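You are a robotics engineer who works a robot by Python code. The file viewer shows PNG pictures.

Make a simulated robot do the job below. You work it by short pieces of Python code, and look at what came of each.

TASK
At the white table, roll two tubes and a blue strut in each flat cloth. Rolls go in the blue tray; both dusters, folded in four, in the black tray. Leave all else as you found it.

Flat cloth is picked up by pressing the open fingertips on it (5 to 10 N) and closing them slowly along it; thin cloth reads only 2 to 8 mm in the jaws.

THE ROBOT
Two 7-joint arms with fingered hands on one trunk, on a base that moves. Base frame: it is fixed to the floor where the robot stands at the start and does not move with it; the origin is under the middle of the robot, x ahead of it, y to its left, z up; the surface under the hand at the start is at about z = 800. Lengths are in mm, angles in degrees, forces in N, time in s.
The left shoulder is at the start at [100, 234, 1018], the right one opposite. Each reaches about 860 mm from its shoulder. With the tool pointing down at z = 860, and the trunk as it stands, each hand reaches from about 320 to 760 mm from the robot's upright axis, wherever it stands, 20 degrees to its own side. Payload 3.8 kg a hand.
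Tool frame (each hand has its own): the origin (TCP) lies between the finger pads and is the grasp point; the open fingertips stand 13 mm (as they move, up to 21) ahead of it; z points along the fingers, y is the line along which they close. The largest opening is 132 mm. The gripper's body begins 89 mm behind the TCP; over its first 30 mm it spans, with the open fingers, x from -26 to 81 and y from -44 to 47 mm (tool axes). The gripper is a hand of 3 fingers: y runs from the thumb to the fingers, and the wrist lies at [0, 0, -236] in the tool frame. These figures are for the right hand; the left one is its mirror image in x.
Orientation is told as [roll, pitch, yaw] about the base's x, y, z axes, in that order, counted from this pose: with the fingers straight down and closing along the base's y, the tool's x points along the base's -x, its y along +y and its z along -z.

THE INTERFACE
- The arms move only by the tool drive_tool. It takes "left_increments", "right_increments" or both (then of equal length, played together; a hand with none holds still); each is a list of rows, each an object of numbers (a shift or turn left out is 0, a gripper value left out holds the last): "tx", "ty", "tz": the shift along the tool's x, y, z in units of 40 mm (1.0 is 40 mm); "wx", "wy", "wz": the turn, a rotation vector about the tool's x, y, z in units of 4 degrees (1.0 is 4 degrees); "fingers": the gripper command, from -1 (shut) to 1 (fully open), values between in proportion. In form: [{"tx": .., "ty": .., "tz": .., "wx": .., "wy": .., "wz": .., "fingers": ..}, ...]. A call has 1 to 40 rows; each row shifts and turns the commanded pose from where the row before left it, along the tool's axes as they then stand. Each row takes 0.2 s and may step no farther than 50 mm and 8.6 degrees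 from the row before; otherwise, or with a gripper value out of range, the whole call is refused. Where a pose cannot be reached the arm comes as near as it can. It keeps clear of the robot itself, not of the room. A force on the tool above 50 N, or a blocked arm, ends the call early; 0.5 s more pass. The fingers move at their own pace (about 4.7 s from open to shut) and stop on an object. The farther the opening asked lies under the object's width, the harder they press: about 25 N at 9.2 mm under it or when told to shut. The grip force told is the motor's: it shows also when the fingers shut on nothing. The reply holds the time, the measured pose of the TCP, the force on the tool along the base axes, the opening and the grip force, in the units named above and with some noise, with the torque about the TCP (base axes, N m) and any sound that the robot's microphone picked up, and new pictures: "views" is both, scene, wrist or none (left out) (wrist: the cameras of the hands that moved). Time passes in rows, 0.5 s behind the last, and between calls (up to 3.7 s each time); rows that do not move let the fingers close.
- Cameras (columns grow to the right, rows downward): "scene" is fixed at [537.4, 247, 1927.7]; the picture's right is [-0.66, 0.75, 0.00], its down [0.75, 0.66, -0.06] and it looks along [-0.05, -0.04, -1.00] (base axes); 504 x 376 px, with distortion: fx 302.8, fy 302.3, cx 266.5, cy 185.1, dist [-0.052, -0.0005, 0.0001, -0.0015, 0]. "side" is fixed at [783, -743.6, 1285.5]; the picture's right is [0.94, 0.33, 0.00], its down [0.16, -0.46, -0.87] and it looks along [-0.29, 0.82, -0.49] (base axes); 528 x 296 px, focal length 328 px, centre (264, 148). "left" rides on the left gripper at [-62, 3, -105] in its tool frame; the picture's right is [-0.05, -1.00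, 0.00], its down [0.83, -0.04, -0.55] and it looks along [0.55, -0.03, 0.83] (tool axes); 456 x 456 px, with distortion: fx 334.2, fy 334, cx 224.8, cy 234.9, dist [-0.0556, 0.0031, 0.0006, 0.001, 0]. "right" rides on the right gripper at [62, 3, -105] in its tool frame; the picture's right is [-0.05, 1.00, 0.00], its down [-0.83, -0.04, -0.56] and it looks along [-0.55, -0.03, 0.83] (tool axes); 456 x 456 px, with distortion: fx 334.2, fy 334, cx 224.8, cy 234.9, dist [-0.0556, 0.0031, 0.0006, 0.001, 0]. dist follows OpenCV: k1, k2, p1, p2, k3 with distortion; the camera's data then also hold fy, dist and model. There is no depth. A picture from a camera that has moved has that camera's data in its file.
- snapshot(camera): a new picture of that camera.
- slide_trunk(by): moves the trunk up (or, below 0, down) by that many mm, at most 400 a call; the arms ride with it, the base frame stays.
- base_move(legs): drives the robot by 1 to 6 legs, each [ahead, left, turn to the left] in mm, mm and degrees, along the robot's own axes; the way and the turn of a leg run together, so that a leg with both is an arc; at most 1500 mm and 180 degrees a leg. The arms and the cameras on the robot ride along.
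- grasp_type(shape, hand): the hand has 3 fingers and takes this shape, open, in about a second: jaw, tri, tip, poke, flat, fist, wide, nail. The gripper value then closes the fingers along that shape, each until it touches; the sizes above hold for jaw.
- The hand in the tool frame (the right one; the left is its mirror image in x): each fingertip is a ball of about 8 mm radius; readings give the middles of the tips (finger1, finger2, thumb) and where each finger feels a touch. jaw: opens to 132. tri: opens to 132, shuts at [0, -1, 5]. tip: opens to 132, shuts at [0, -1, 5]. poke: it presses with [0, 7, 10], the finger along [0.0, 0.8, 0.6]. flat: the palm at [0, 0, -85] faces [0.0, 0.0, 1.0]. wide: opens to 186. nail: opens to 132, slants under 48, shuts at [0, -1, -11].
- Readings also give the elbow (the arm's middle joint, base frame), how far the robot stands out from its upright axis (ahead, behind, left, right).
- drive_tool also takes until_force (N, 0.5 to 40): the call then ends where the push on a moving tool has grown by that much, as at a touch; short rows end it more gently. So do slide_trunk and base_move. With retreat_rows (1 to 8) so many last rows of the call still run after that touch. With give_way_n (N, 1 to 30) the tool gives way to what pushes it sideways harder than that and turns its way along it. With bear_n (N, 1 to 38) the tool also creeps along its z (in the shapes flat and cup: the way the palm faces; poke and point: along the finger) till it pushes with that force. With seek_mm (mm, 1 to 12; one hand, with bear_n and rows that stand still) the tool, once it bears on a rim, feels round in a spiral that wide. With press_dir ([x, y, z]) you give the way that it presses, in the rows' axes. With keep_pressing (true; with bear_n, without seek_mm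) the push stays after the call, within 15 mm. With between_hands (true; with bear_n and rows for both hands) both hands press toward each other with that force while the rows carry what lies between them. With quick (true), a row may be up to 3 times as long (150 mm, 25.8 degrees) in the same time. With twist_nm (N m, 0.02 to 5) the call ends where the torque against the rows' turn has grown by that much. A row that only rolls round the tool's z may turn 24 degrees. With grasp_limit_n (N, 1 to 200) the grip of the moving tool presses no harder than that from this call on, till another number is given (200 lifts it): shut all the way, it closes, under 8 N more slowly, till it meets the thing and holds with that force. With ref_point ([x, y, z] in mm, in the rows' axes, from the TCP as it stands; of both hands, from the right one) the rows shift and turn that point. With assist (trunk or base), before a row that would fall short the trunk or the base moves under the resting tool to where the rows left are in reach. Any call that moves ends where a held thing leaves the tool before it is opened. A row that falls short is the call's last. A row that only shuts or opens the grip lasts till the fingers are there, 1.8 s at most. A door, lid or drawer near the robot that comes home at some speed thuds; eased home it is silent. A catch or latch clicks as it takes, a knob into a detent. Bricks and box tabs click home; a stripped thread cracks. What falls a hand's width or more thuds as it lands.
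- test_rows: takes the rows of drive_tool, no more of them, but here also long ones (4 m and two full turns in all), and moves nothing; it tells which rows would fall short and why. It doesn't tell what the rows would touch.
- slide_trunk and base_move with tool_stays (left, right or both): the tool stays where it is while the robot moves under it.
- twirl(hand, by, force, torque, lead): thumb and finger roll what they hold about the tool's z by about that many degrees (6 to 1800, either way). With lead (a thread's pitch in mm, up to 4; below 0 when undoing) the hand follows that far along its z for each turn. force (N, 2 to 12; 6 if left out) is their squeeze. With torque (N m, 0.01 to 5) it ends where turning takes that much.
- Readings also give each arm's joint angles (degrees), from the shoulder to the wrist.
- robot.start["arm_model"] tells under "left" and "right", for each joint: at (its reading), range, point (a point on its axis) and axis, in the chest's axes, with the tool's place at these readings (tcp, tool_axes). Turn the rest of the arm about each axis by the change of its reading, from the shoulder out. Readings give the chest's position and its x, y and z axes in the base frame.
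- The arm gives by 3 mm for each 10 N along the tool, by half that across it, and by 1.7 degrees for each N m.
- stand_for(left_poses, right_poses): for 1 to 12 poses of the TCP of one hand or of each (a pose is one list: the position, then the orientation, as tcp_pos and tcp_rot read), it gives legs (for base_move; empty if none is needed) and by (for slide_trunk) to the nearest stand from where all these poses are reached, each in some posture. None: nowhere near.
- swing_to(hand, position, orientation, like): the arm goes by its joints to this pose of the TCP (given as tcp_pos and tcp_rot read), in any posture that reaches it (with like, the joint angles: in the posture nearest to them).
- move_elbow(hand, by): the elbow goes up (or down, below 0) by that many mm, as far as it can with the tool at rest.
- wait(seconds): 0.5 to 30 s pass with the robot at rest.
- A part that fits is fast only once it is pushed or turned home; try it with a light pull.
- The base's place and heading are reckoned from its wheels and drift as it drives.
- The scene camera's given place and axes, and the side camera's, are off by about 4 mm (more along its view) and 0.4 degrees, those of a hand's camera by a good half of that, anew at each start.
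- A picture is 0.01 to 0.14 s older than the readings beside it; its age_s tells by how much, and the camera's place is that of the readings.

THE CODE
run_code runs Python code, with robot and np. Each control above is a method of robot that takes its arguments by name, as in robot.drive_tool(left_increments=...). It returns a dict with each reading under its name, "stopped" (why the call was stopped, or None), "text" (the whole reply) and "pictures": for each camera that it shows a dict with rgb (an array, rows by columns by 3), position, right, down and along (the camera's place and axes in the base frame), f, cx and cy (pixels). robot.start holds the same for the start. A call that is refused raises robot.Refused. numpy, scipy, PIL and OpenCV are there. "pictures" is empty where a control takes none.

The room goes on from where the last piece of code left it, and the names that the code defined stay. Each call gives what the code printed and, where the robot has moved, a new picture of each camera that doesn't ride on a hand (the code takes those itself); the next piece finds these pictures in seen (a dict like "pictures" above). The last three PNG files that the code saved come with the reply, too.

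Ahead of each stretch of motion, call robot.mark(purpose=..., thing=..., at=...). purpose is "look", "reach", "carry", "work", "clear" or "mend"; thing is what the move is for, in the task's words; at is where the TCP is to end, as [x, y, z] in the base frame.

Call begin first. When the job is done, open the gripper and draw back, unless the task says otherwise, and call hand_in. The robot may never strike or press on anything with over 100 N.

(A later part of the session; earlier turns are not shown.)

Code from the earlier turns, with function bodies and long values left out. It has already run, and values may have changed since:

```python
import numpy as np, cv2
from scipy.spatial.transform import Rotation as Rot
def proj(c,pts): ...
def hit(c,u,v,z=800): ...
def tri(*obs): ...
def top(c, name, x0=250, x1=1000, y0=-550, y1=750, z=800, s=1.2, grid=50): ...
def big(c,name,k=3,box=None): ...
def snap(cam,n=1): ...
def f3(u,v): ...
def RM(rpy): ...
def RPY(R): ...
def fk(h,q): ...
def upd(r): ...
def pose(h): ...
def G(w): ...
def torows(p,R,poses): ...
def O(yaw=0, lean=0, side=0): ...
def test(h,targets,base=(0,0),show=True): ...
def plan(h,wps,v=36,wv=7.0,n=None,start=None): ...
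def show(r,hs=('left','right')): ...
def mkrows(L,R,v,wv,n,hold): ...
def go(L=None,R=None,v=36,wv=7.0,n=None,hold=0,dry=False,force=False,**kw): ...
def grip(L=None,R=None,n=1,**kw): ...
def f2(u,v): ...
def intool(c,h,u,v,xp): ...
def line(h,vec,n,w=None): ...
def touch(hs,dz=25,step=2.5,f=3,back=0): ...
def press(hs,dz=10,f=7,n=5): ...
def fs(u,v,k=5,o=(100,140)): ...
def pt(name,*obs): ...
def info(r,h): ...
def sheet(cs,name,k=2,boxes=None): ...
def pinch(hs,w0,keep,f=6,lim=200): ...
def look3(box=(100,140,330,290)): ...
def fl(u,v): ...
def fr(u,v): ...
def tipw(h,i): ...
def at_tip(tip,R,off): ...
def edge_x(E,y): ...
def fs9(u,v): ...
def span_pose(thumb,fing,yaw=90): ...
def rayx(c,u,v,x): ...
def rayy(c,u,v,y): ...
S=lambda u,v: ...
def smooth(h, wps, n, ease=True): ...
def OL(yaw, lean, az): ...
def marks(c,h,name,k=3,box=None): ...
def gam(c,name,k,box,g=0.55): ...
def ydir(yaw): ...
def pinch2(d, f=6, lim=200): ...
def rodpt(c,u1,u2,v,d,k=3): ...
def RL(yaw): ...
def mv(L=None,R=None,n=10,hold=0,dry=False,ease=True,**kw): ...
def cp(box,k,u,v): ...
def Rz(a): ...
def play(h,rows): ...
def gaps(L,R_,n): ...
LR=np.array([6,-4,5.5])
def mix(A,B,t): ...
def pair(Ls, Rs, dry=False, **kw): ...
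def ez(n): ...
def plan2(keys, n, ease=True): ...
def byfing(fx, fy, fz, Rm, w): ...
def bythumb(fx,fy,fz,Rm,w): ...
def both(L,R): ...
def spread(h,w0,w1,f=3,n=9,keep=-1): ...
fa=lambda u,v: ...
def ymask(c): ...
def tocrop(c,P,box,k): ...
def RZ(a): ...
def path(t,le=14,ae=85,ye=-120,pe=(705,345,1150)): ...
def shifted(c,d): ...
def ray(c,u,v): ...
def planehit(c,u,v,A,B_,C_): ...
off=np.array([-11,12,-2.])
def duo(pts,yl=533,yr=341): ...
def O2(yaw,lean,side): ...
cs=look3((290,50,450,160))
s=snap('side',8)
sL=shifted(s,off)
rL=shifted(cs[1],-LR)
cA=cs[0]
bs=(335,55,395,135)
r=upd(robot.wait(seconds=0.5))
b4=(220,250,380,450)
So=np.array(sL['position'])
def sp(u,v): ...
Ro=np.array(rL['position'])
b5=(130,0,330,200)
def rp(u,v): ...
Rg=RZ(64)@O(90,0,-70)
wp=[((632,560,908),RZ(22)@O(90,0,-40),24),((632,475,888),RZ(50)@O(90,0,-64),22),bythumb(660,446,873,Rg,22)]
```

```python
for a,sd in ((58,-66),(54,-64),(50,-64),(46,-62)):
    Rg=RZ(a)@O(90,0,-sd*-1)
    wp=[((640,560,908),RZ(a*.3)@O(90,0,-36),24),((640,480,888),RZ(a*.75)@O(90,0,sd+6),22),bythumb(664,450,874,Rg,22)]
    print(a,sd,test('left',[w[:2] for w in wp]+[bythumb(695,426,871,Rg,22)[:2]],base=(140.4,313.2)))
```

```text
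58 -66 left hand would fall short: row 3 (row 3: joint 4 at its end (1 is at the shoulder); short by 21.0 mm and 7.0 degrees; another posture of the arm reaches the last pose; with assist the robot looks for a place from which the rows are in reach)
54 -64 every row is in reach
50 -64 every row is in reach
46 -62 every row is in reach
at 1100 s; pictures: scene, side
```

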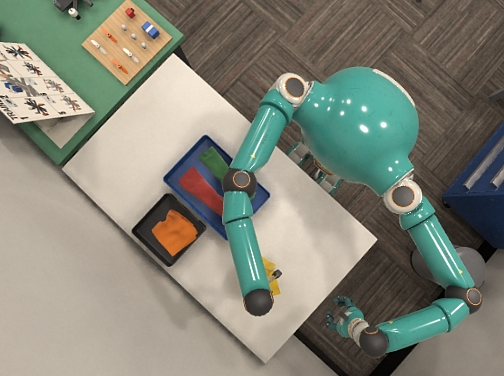

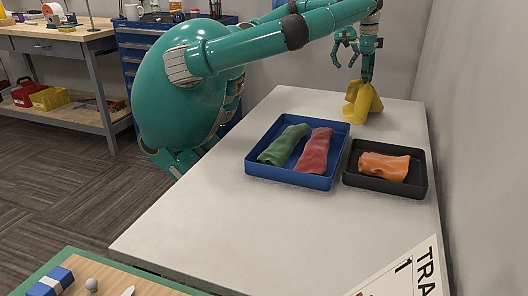

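```python
Rg=RZ(53)@O(90,0,-64)
wp=[((642,560,908),RZ(16)@O(90,0,-36),24),((642,480,888),RZ(40)@O(90,0,-58),22),bythumb(664,452,874,Rg,22)]
robot.mark(purpose='mend',thing='yellow duster',at=[685,420,872])
r=mv(L=wp,n=16,hold=2)
cs=look3((290,50,450,160)); cB=cs[0]; b6=(120,90,340,330); gam(cB,'b.png',4,b6,0.8)
for P_ in ([672,437,850],[677,429,877],[699,427,846],[698,430,866],[707,430,804]): print(tocrop(cB,P_,b6,4))
```

```text
left p [648.9, 438.9, 875.1] rot [-0.4, 63.9, 142.8] F [0.1, 0.2, 0.7] w 21.4 gf 0.1 q [57, 80, -25, 144, -143, 49, 141]
  > left joints allow a turn about the tool's z of: [310.0, -120.0]
(np.float64(545.0), np.float64(266.0))
(np.float64(493.0), np.float64(516.0))
(np.float64(588.0), np.float64(258.0))
(np.float64(596.0), np.float64(421.0))
(np.float64(659.0), np.float64(-75.0))
at 1104 s; pictures: scene, side, a.png, c.png, b.png
```

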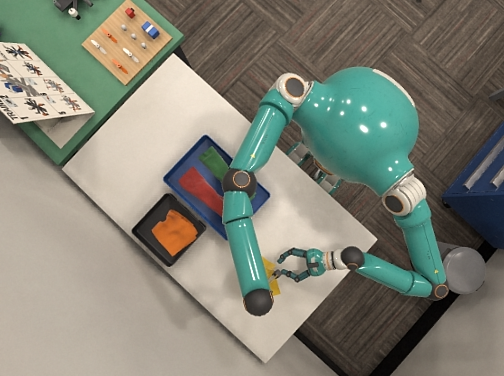

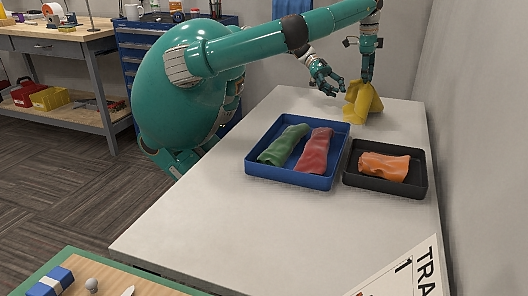

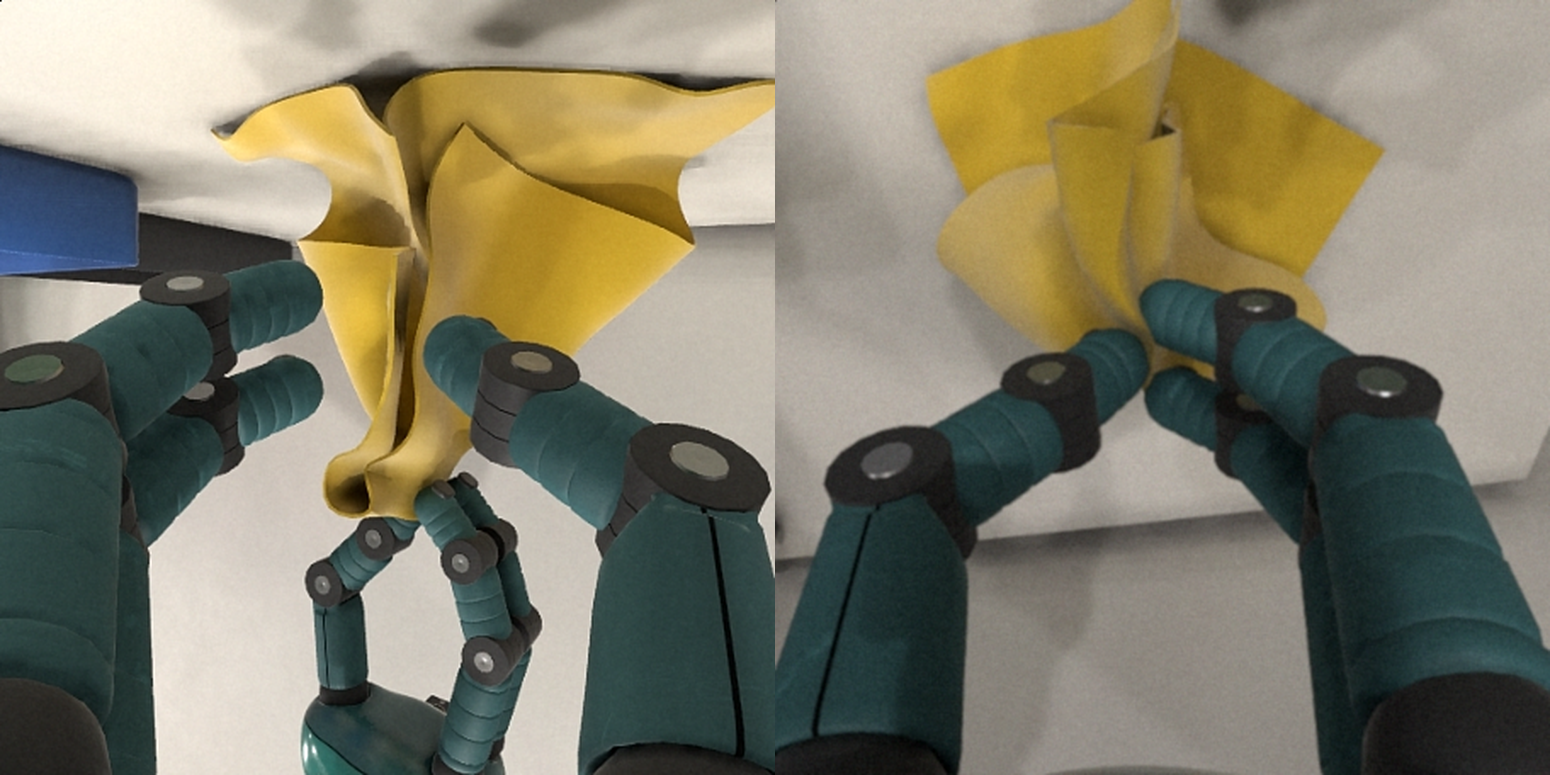

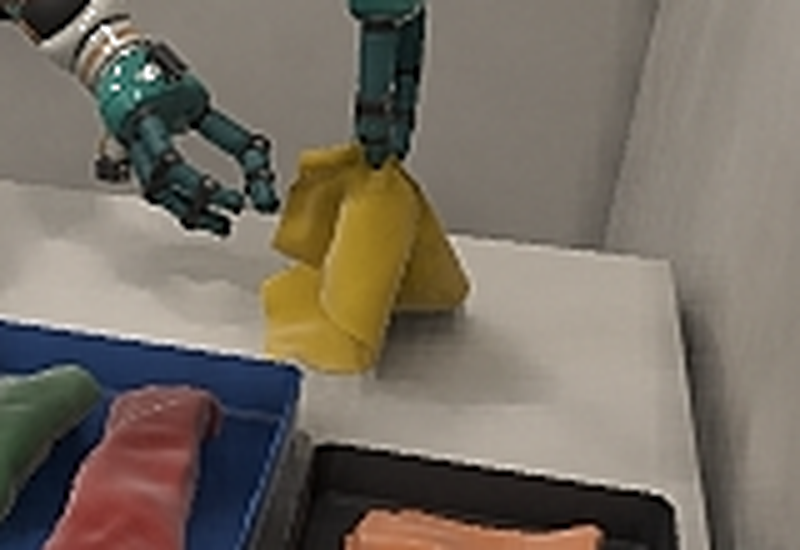

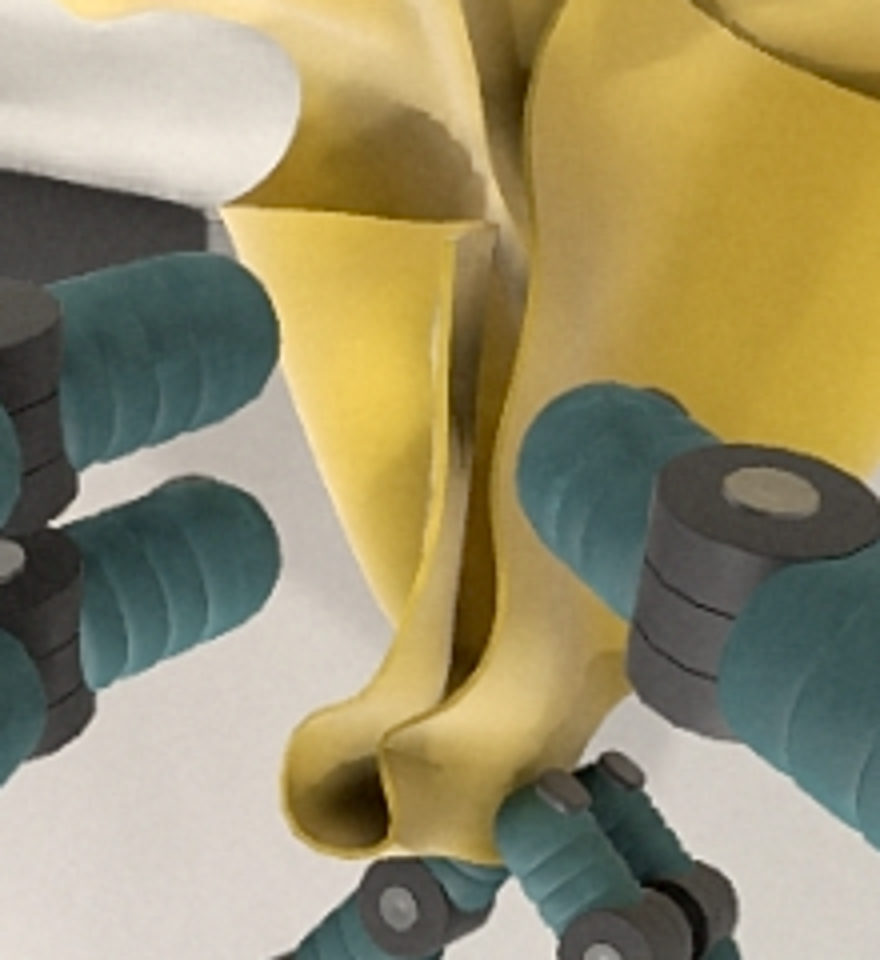

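```python
pt('P',(cA,*cp(b4,5,117,452)),(cB,*cp(b6,4,452,238)))
pt('Q',(cA,*cp(b4,5,246,262)),(cB,*fl(464,124)))
Ao=np.array(cA['position'])
def ap(u,v): return Ao+300*ray(cA,*cp(b4,5,u,v))
for uv in [(446,330),(440,430),(432,540),(405,630)]: print('Pedge',planehit(cB,*cp(b6,4,*uv),Ao,ap(117,452),ap(195,760)).round(1))
for uv in [(528,150),(528,280),(500,420),(495,520),(497,620)]: print('Qedge',planehit(cB,*cp(b6,4,*uv),Ao,ap(247,400),ap(282,760)).round(1))
print('kink',planehit(cB,*cp(b6,4,497,225),Ao,ap(117,452),ap(245,447)).round(1))
print(tipw('left',0),tipw('left',1),tipw('left',2),cB['position'])
```

```text
P [673.1 425.3 845.4] [1.6 1.6]
Q [708.3 423.8 801.9] [1.8 1.8]
Pedge [675.3 422.6 856.5]
Pedge [676.6 421.5 867.7]
Pedge [678.  420.1 880.6]
Pedge [680.1 415.3 892.2]
Qedge [704.2 414.3 831.1]
Qedge [701.9 416.8 848.3]
Qedge [700.4 414.5 866.6]
Qedge [698.9 415.5 879.7]
Qedge [697.1 417.8 892.5]
kink [677.5 427.3 844.8]
[638.47208892 423.52497146 861.1412333 ] [645.23567057 418.24455703 884.10862729] [663.22195824 452.91781214 873.21785889] [550.2 509.3 864.5]
at 1104 s; pictures: none, as the robot has not moved
```

```python
r=mv(L=[bythumb(674,433,871,Rg,22),bythumb(684,421,869,Rg,22),bythumb(693,412,868,Rg,22)],n=7,hold=1)
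cs=look3((290,50,450,160)); gam(cs[0],'b.png',4,b6,0.8); print(tipw('left',0),tipw('left',1),tipw('left',2))
```

```text
left p [677.8, 397.6, 869.9] rot [-0.7, 64.1, 142.4] F [-0.4, 0.4, 1.1] w 21.4 gf 0.0 q [67, 68, -33, 138, -146, 56, 139]
  > left joints allow a turn about the tool's z of: [340.0, -110.0]
[667.39537849 382.24452341 855.90238628] [674.05116641 376.95566196 878.8993085 ] [692.16154158 411.5846311  868.07346868]
at 1105 s; pictures: scene, side, a.png, c.png, b.png
```

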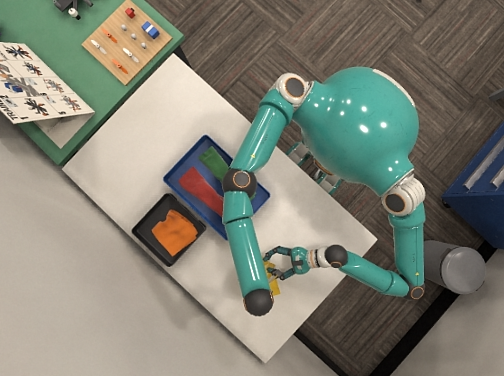

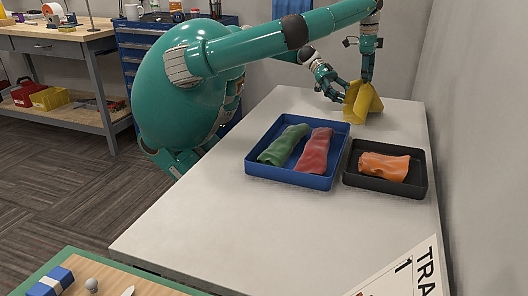

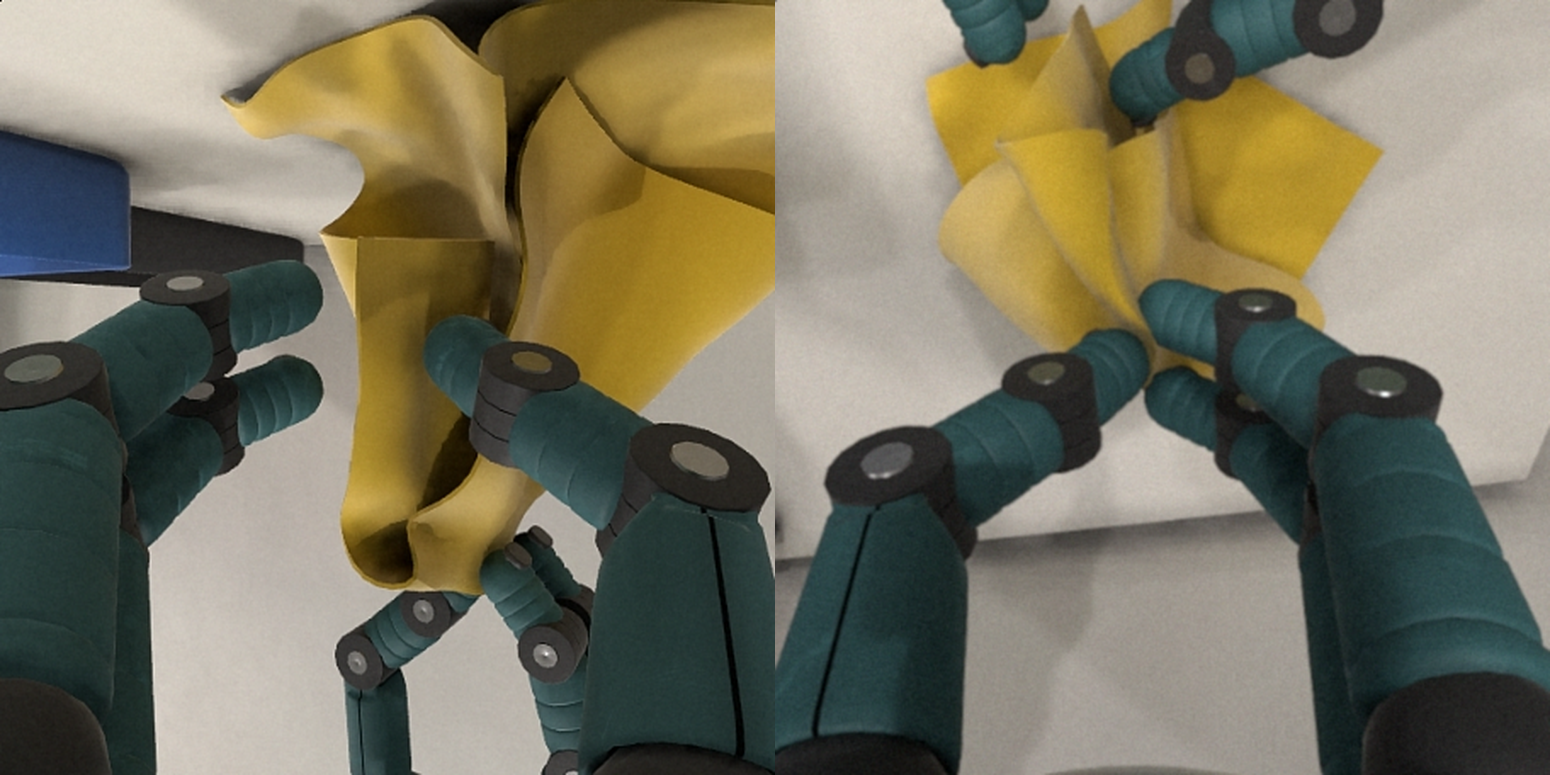

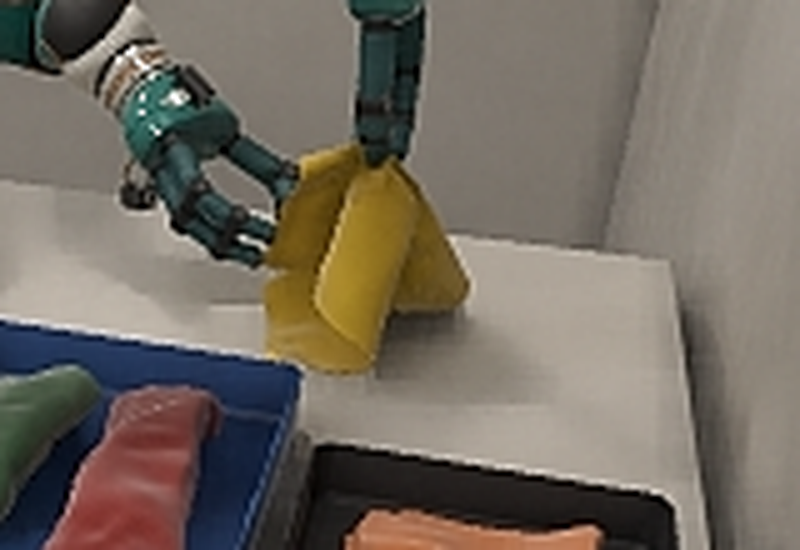

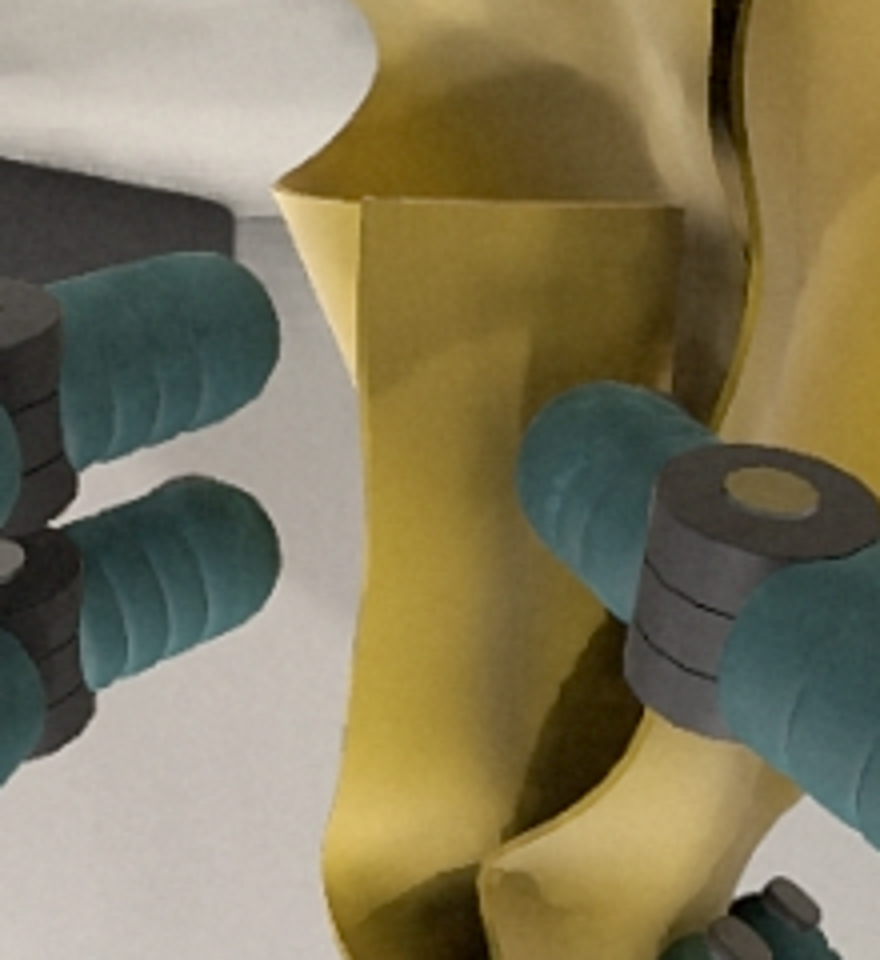

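```python
rL=shifted(cs[1],-LR)
P=pt('P',(cs[0],*fl(358,238)),(rL,*fr(1081,4)))
pl,Rl=pose('left'); print(Rl.T@(P-pl))
print(tocrop(rL,tipw('left',2),(0,0,0,0),1.7)[0]+775,tocrop(rL,tipw('left',2),(0,0,0,0),1.7)[1])
for i in (0,1): print(tocrop(rL,tipw('left',i),(0,0,0,0),1.7)[0]+775,tocrop(rL,tipw('left',i),(0,0,0,0),1.7)[1])
gam(cs[1],'a.png',6,(90,0,280,130),0.8)
```

```text
P [669.9 400.2 842.9] [3.1 3.1]
[-27.73289527   2.82157209   4.76988318]
1122.0 91.0
1000.0 -1.0
970.0 39.0
at 1105 s; pictures: a.png
```

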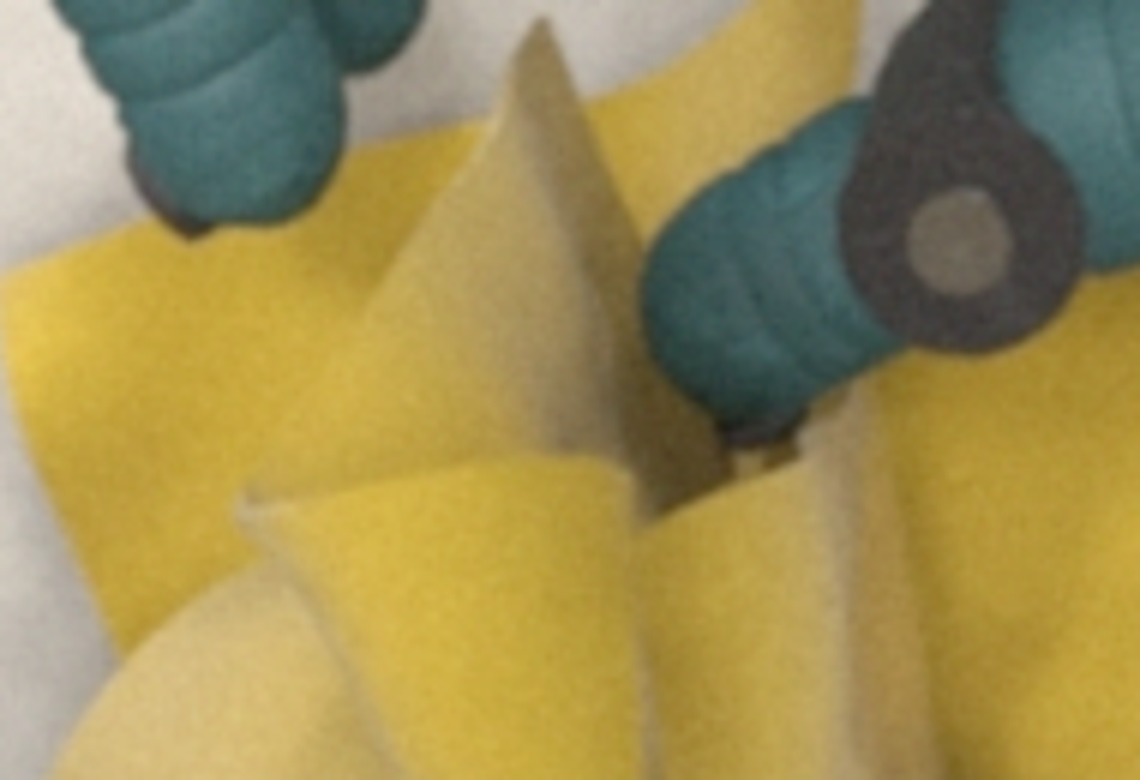

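```python
Rg2=RZ(86)@O(90,0,-65)
wp=[bythumb(694,412,868,RZ(70)@O(90,0,-64),22),bythumb(696,411,868,Rg2,22)]
mv(L=wp,n=7,dry=True)
r=mv(L=wp,n=7,hold=1)
cs=look3((290,50,450,160)); gam(cs[1],'b.png',6,(90,0,280,130),0.8); print(tipw('left',0),tipw('left',1),tipw('left',2))
```

```text
7 [(2.6, 5.9)] every row is in reach
left p [690.9, 392.9, 873.8] rot [0.7, 63.2, 173.7] F [-0.1, 0.5, 0.7] w 21.4 gf 0.1 q [92, 55, -60, 138, -164, 98, 173]
  > left joints allow a turn about the tool's z of: [360.0, 0.0]
[689.34676114 374.27505756 859.99134445] [698.14378593 373.23275586 882.8530146 ] [696.29676394 412.17875621 871.71086191]
at 1108 s; pictures: scene, side, a.png, c.png, b.png
```

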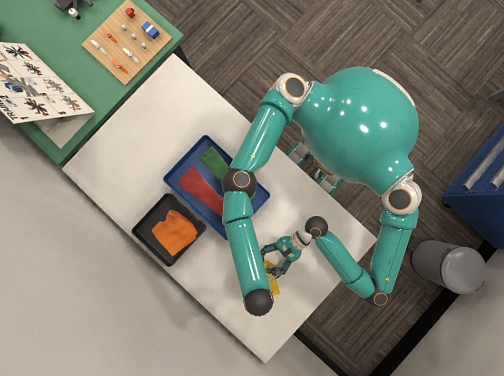

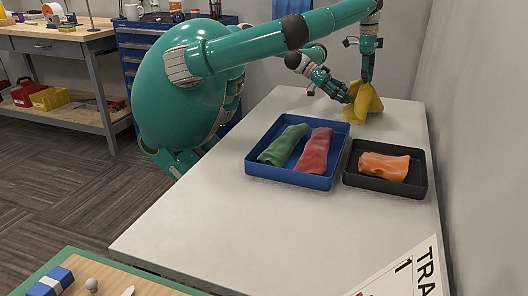

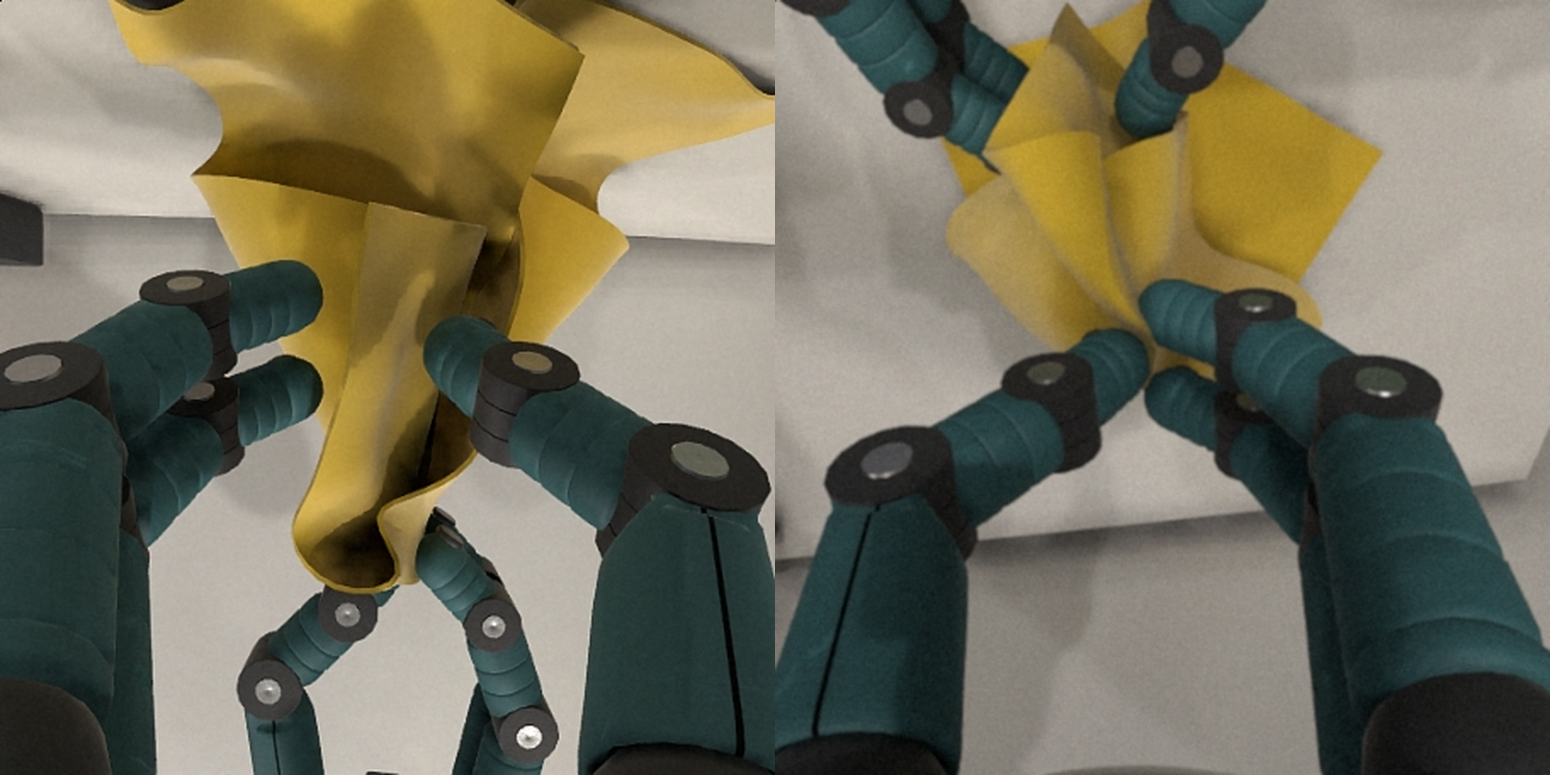

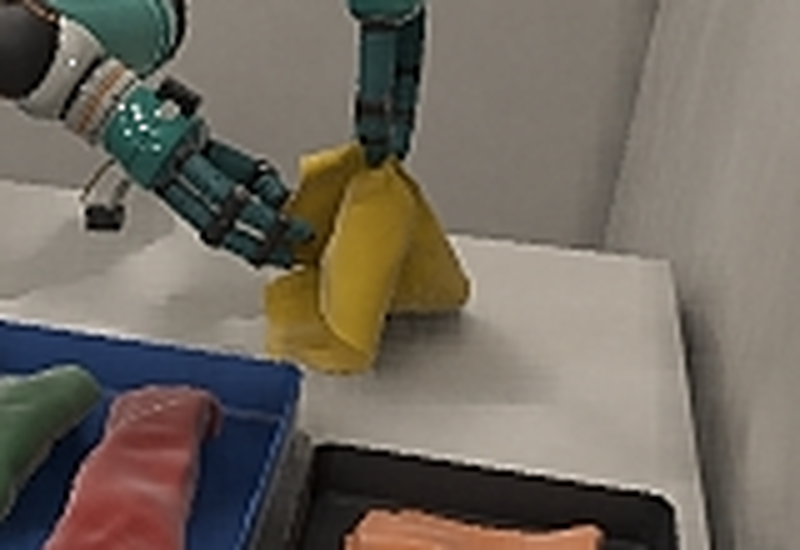

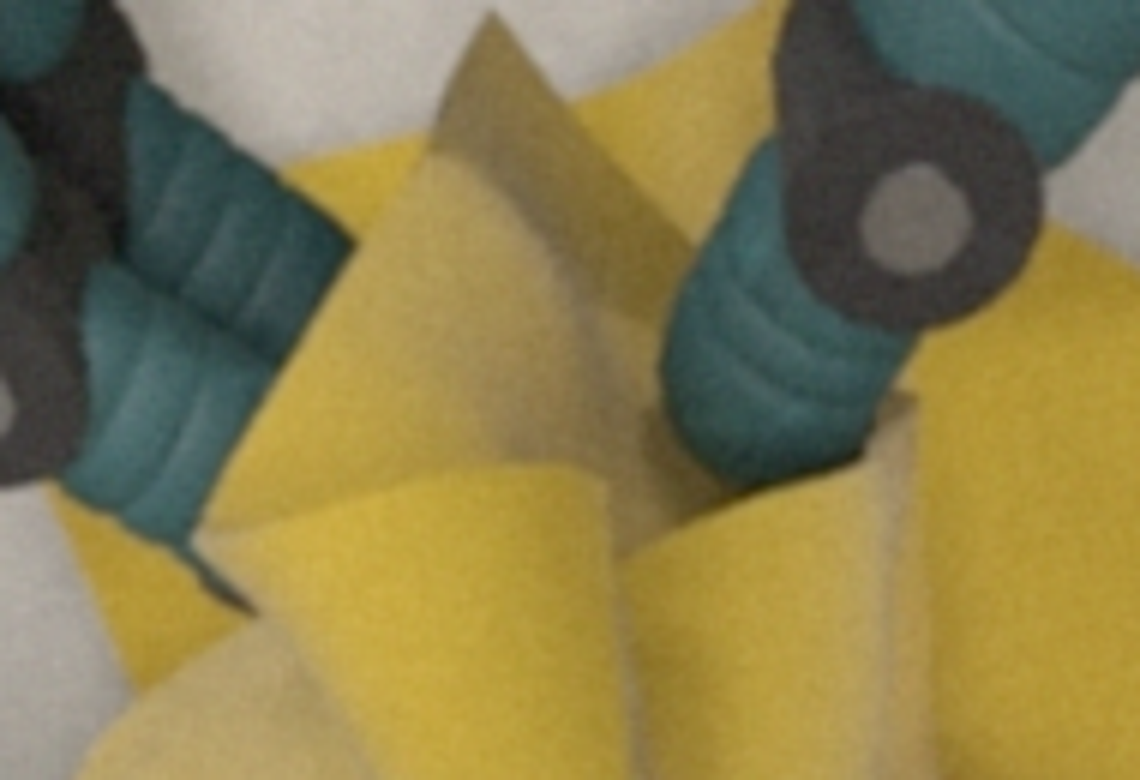

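```python
r=upd(robot.drive_tool(left_increments=[dict(fingers=-1,ty=-1.7/40,tz=0.3/40)]*4+[dict()]*3)); show(r,['left']); print(r['left_fingertips'])
cs=look3((290,50,450,160)); gam(cs[0],'b.png',5,(140,100,320,320),0.8)
```

```text
left p [693.0, 399.4, 872.8] rot [0.7, 63.2, 173.6] F [-0.3, 0.3, 1.2] w 0.0 gf 24.8 q [91, 56, -59, 138, -164, 96, 173]
  > left joints allow a turn about the tool's z of: [360.0, 0.0]
[[-11.9, 3.9, 5.8], [11.5, 3.6, 5.8], [0.1, -4.2, 4.5]]
at 1110 s; pictures: scene, side, a.png, c.png, b.png
```

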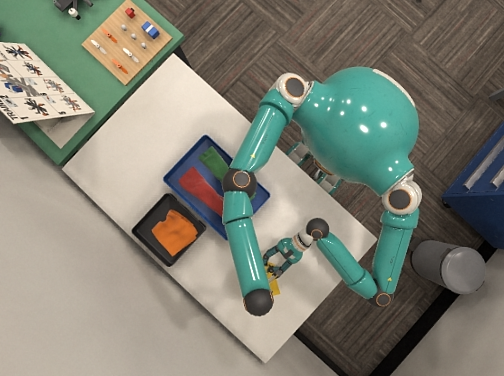

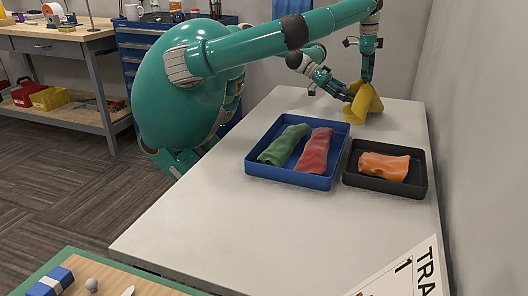

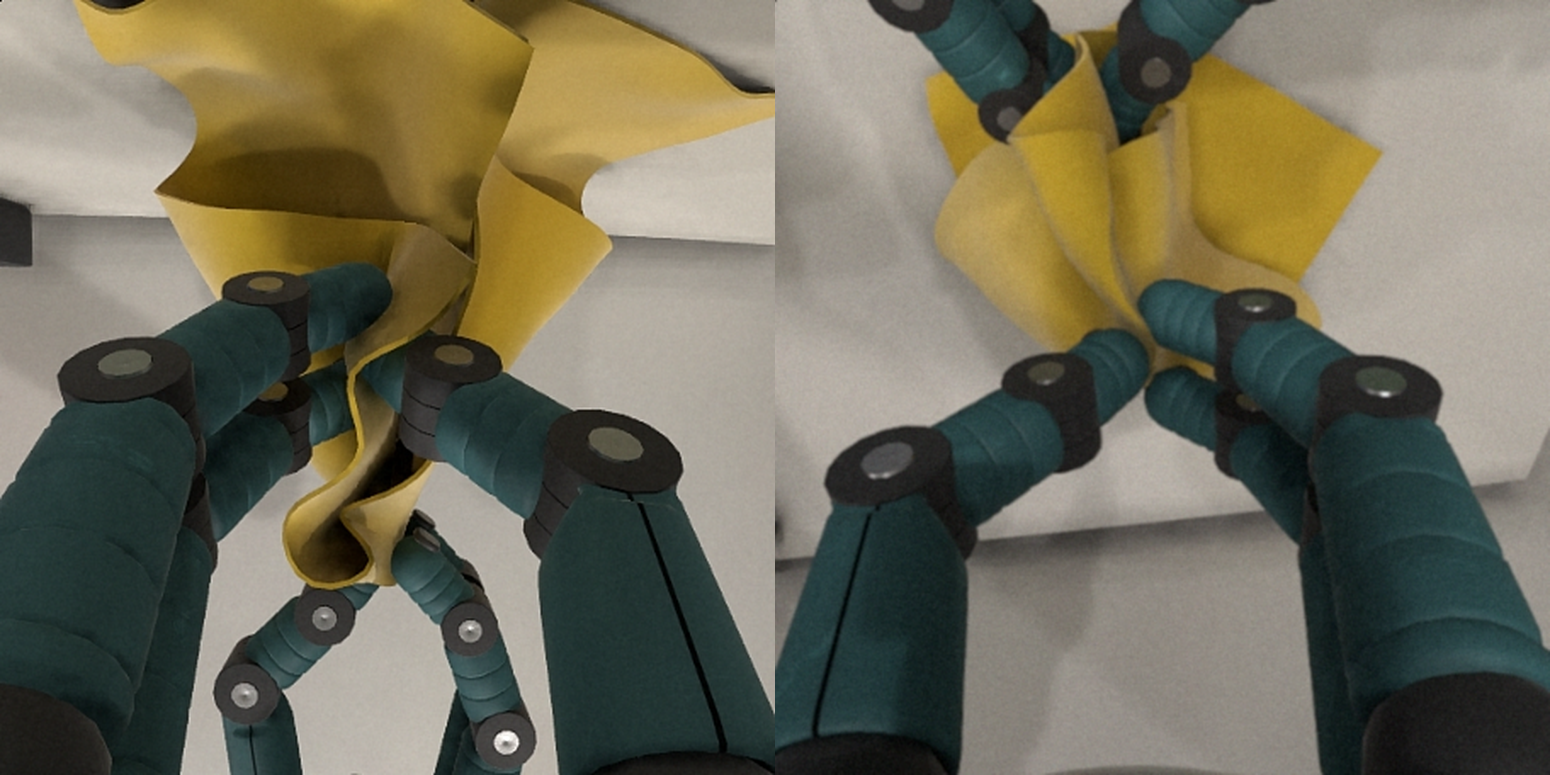

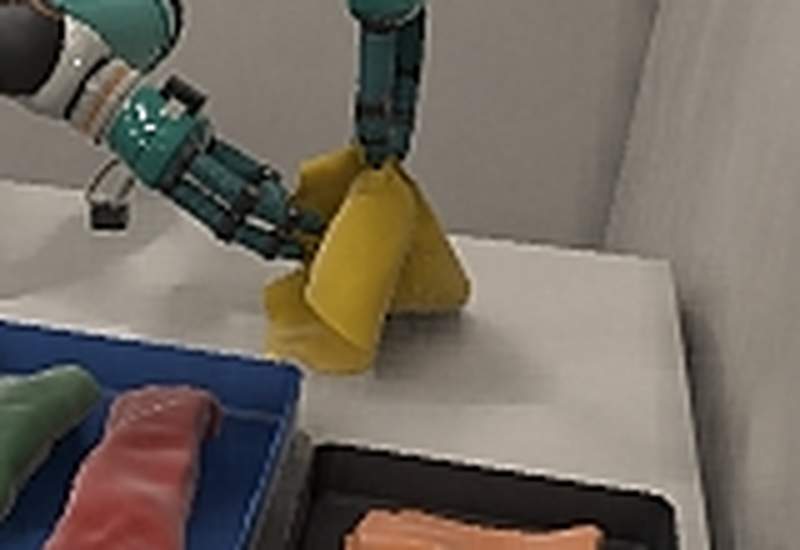

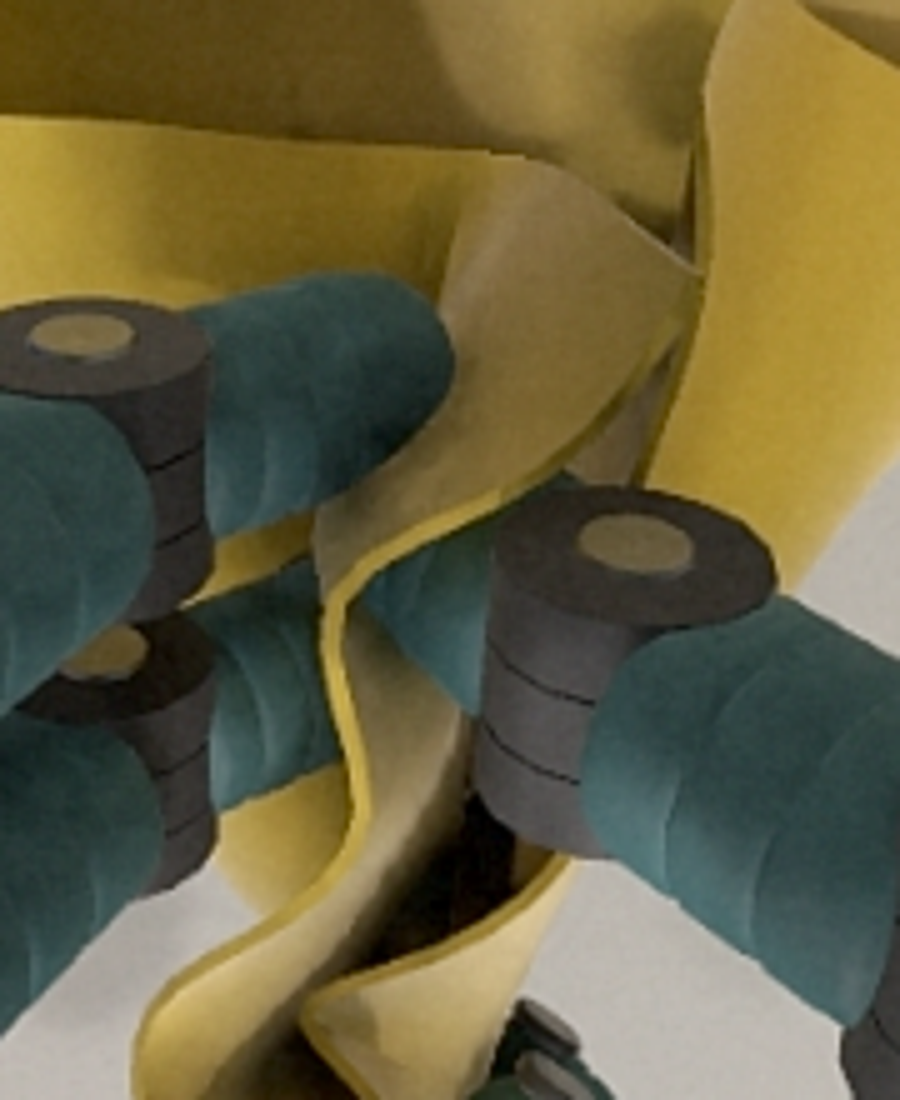

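```python
def OH(az,phi,rho): return RZ(az)@O(0,phi,0)@RZ(-rho)
pl,Rl=pose('left'); print(np.degrees(Rot.from_matrix(OH(-6.5,63.2,180).T@Rl).magnitude()))
Lw=[((700,410,925),OH(-14,62,160)),((705,425,1000),OH(-26,60,120)),((700,438,1085),OH(-38,57,72)),((690,442,1150),OH(-45,55,33))]
Rw=[((738,395,975),O(0,6,6),24),((700,310,1010),O(30,8,25),24),((650,250,985),RZ(-20)@O(80,0,55),24),((635,245,965),RZ(-30)@O(90,0,66),24)]
mv(L=Lw,R=Rw,n=26,dry=True)
print(test('left',Lw,base=(140.4,313.2))); print(test('right',[w[:2] for w in Rw],base=(140.4,313.2)))
```

```text
0.6124034292280705
26 [(12.9, 8.2), (15.4, 4.9)] every row is in reach
every row is in reach
every row is in reach
at 1110 s; pictures: scene, side
```

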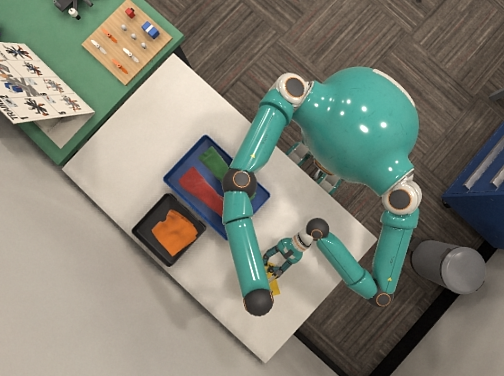

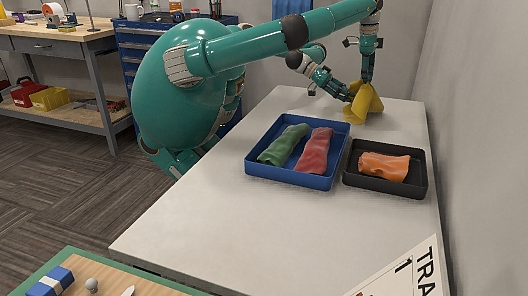

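```python
robot.mark(purpose='mend',thing='yellow duster',at=[690,442,1150])
r=upd(robot.drive_tool(right_increments=[dict(fingers=G(20))]+[dict()]*3))
r=mv(R=[((740,400,972),O(0,6,5),22),((715,330,1000),O(20,8,18),24),((680,270,995),RZ(-10)@O(50,4,38),24)],n=10)
r=mv(L=Lw,R=[((650,240,980),RZ(-20)@O(80,0,56),24),((625,225,965),RZ(-30)@O(90,0,66),24)],n=27,hold=3); print(r['stopped'])
cs=look3((280,0,440,130)); 
sc=snap('scene',6); top(shifted(sc,off),'b.png',560,860,220,560,930,3.2,50)
```

```text
right p [679.3, 269.9, 994.8] rot [24.1, -30.6, 32.0] F [0.9, 0.9, 0.6] w 23.3 gf 0.1 q [120, 70, -58, 104, 110, -69, -63]
  > right joints allow a turn about the tool's z of: [260.0, -110.0]
left p [685.7, 440.3, 1148.2] rot [-38.3, -44.1, 4.1] F [0.1, 0.2, 0.4] w 0.0 gf 25.0 q [126, 86, -48, 111, -78, 67, -37]
right p [625.2, 225.2, 964.6] rot [0.3, -65.9, 59.8] F [1.0, 1.4, 1.1] w 23.3 gf 0.1 q [89, 98, -48, 137, 91, -22, -79]
  > left joints allow a turn about the tool's z of: [130.0, -210.0]
  > right joints allow a turn about the tool's z of: [250.0, -90.0]
None
at 1123 s; pictures: scene, side, a.png, c.png, b.png
```

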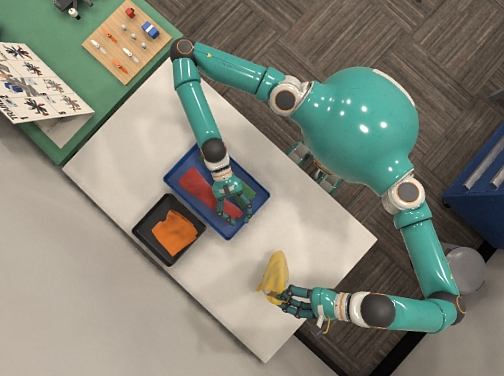

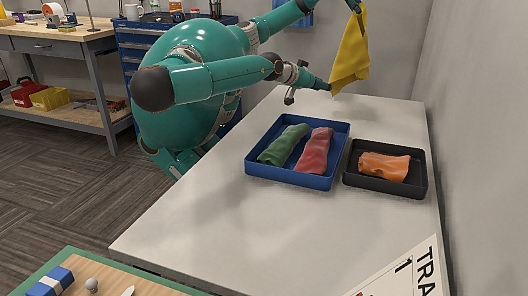

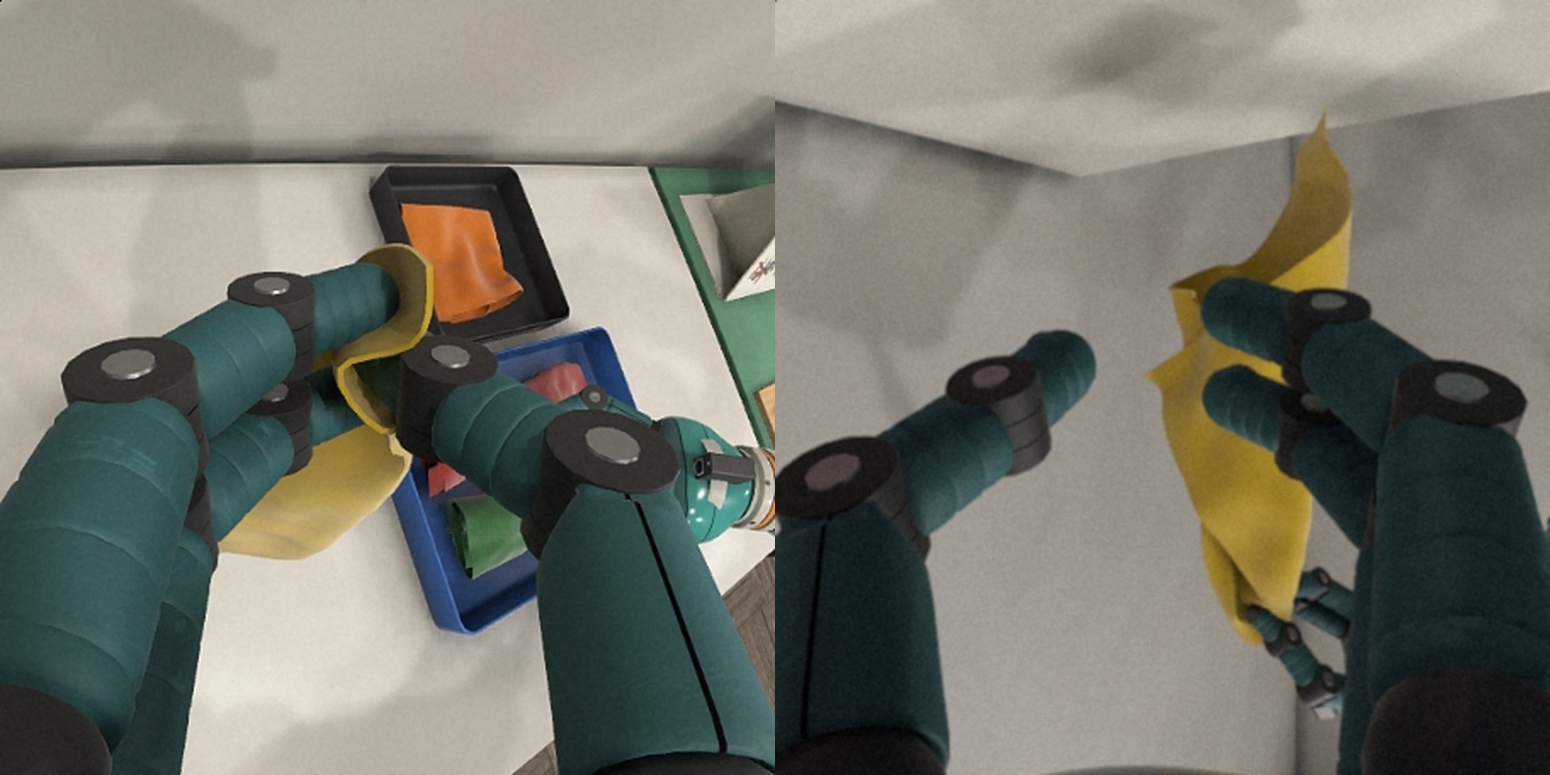

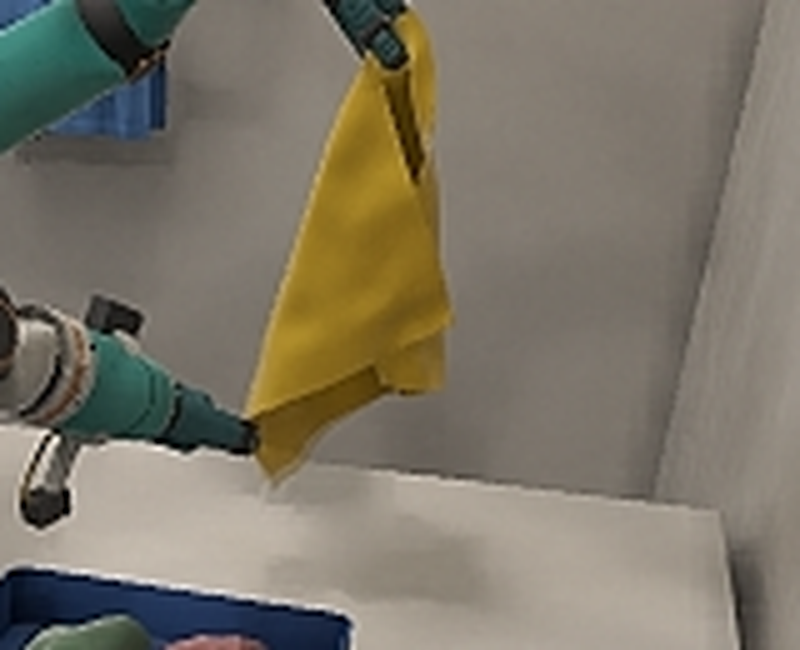

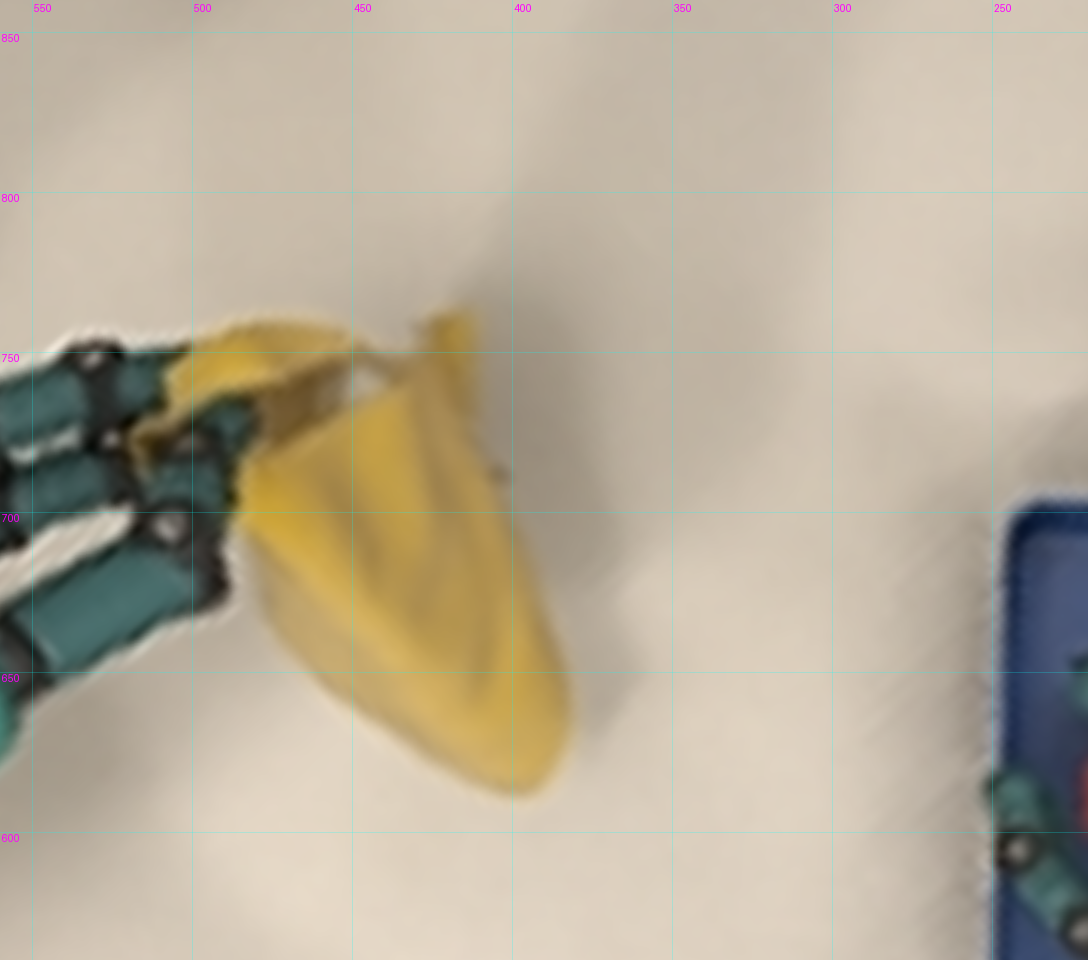

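```python
r=mv(L=[((690,440,1155),OH(-52,86,30))],n=9,hold=5); print(r['stopped'])
cs=look3((280,0,440,130)); 
sc=snap('scene',6); top(shifted(sc,off),'b.png',560,860,220,560,930,3.2,50)
```

```text
left p [690.2, 441.3, 1155.6] rot [-81.3, -59.9, 30.7] F [-0.4, 0.1, 1.2] w 0.0 gf 25.2 q [102, 99, -42, 122, -74, 18, -52]
  > left joints allow a turn about the tool's z of: [120.0, -230.0]
None
at 1128 s; pictures: scene, side, a.png, c.png, b.png
```

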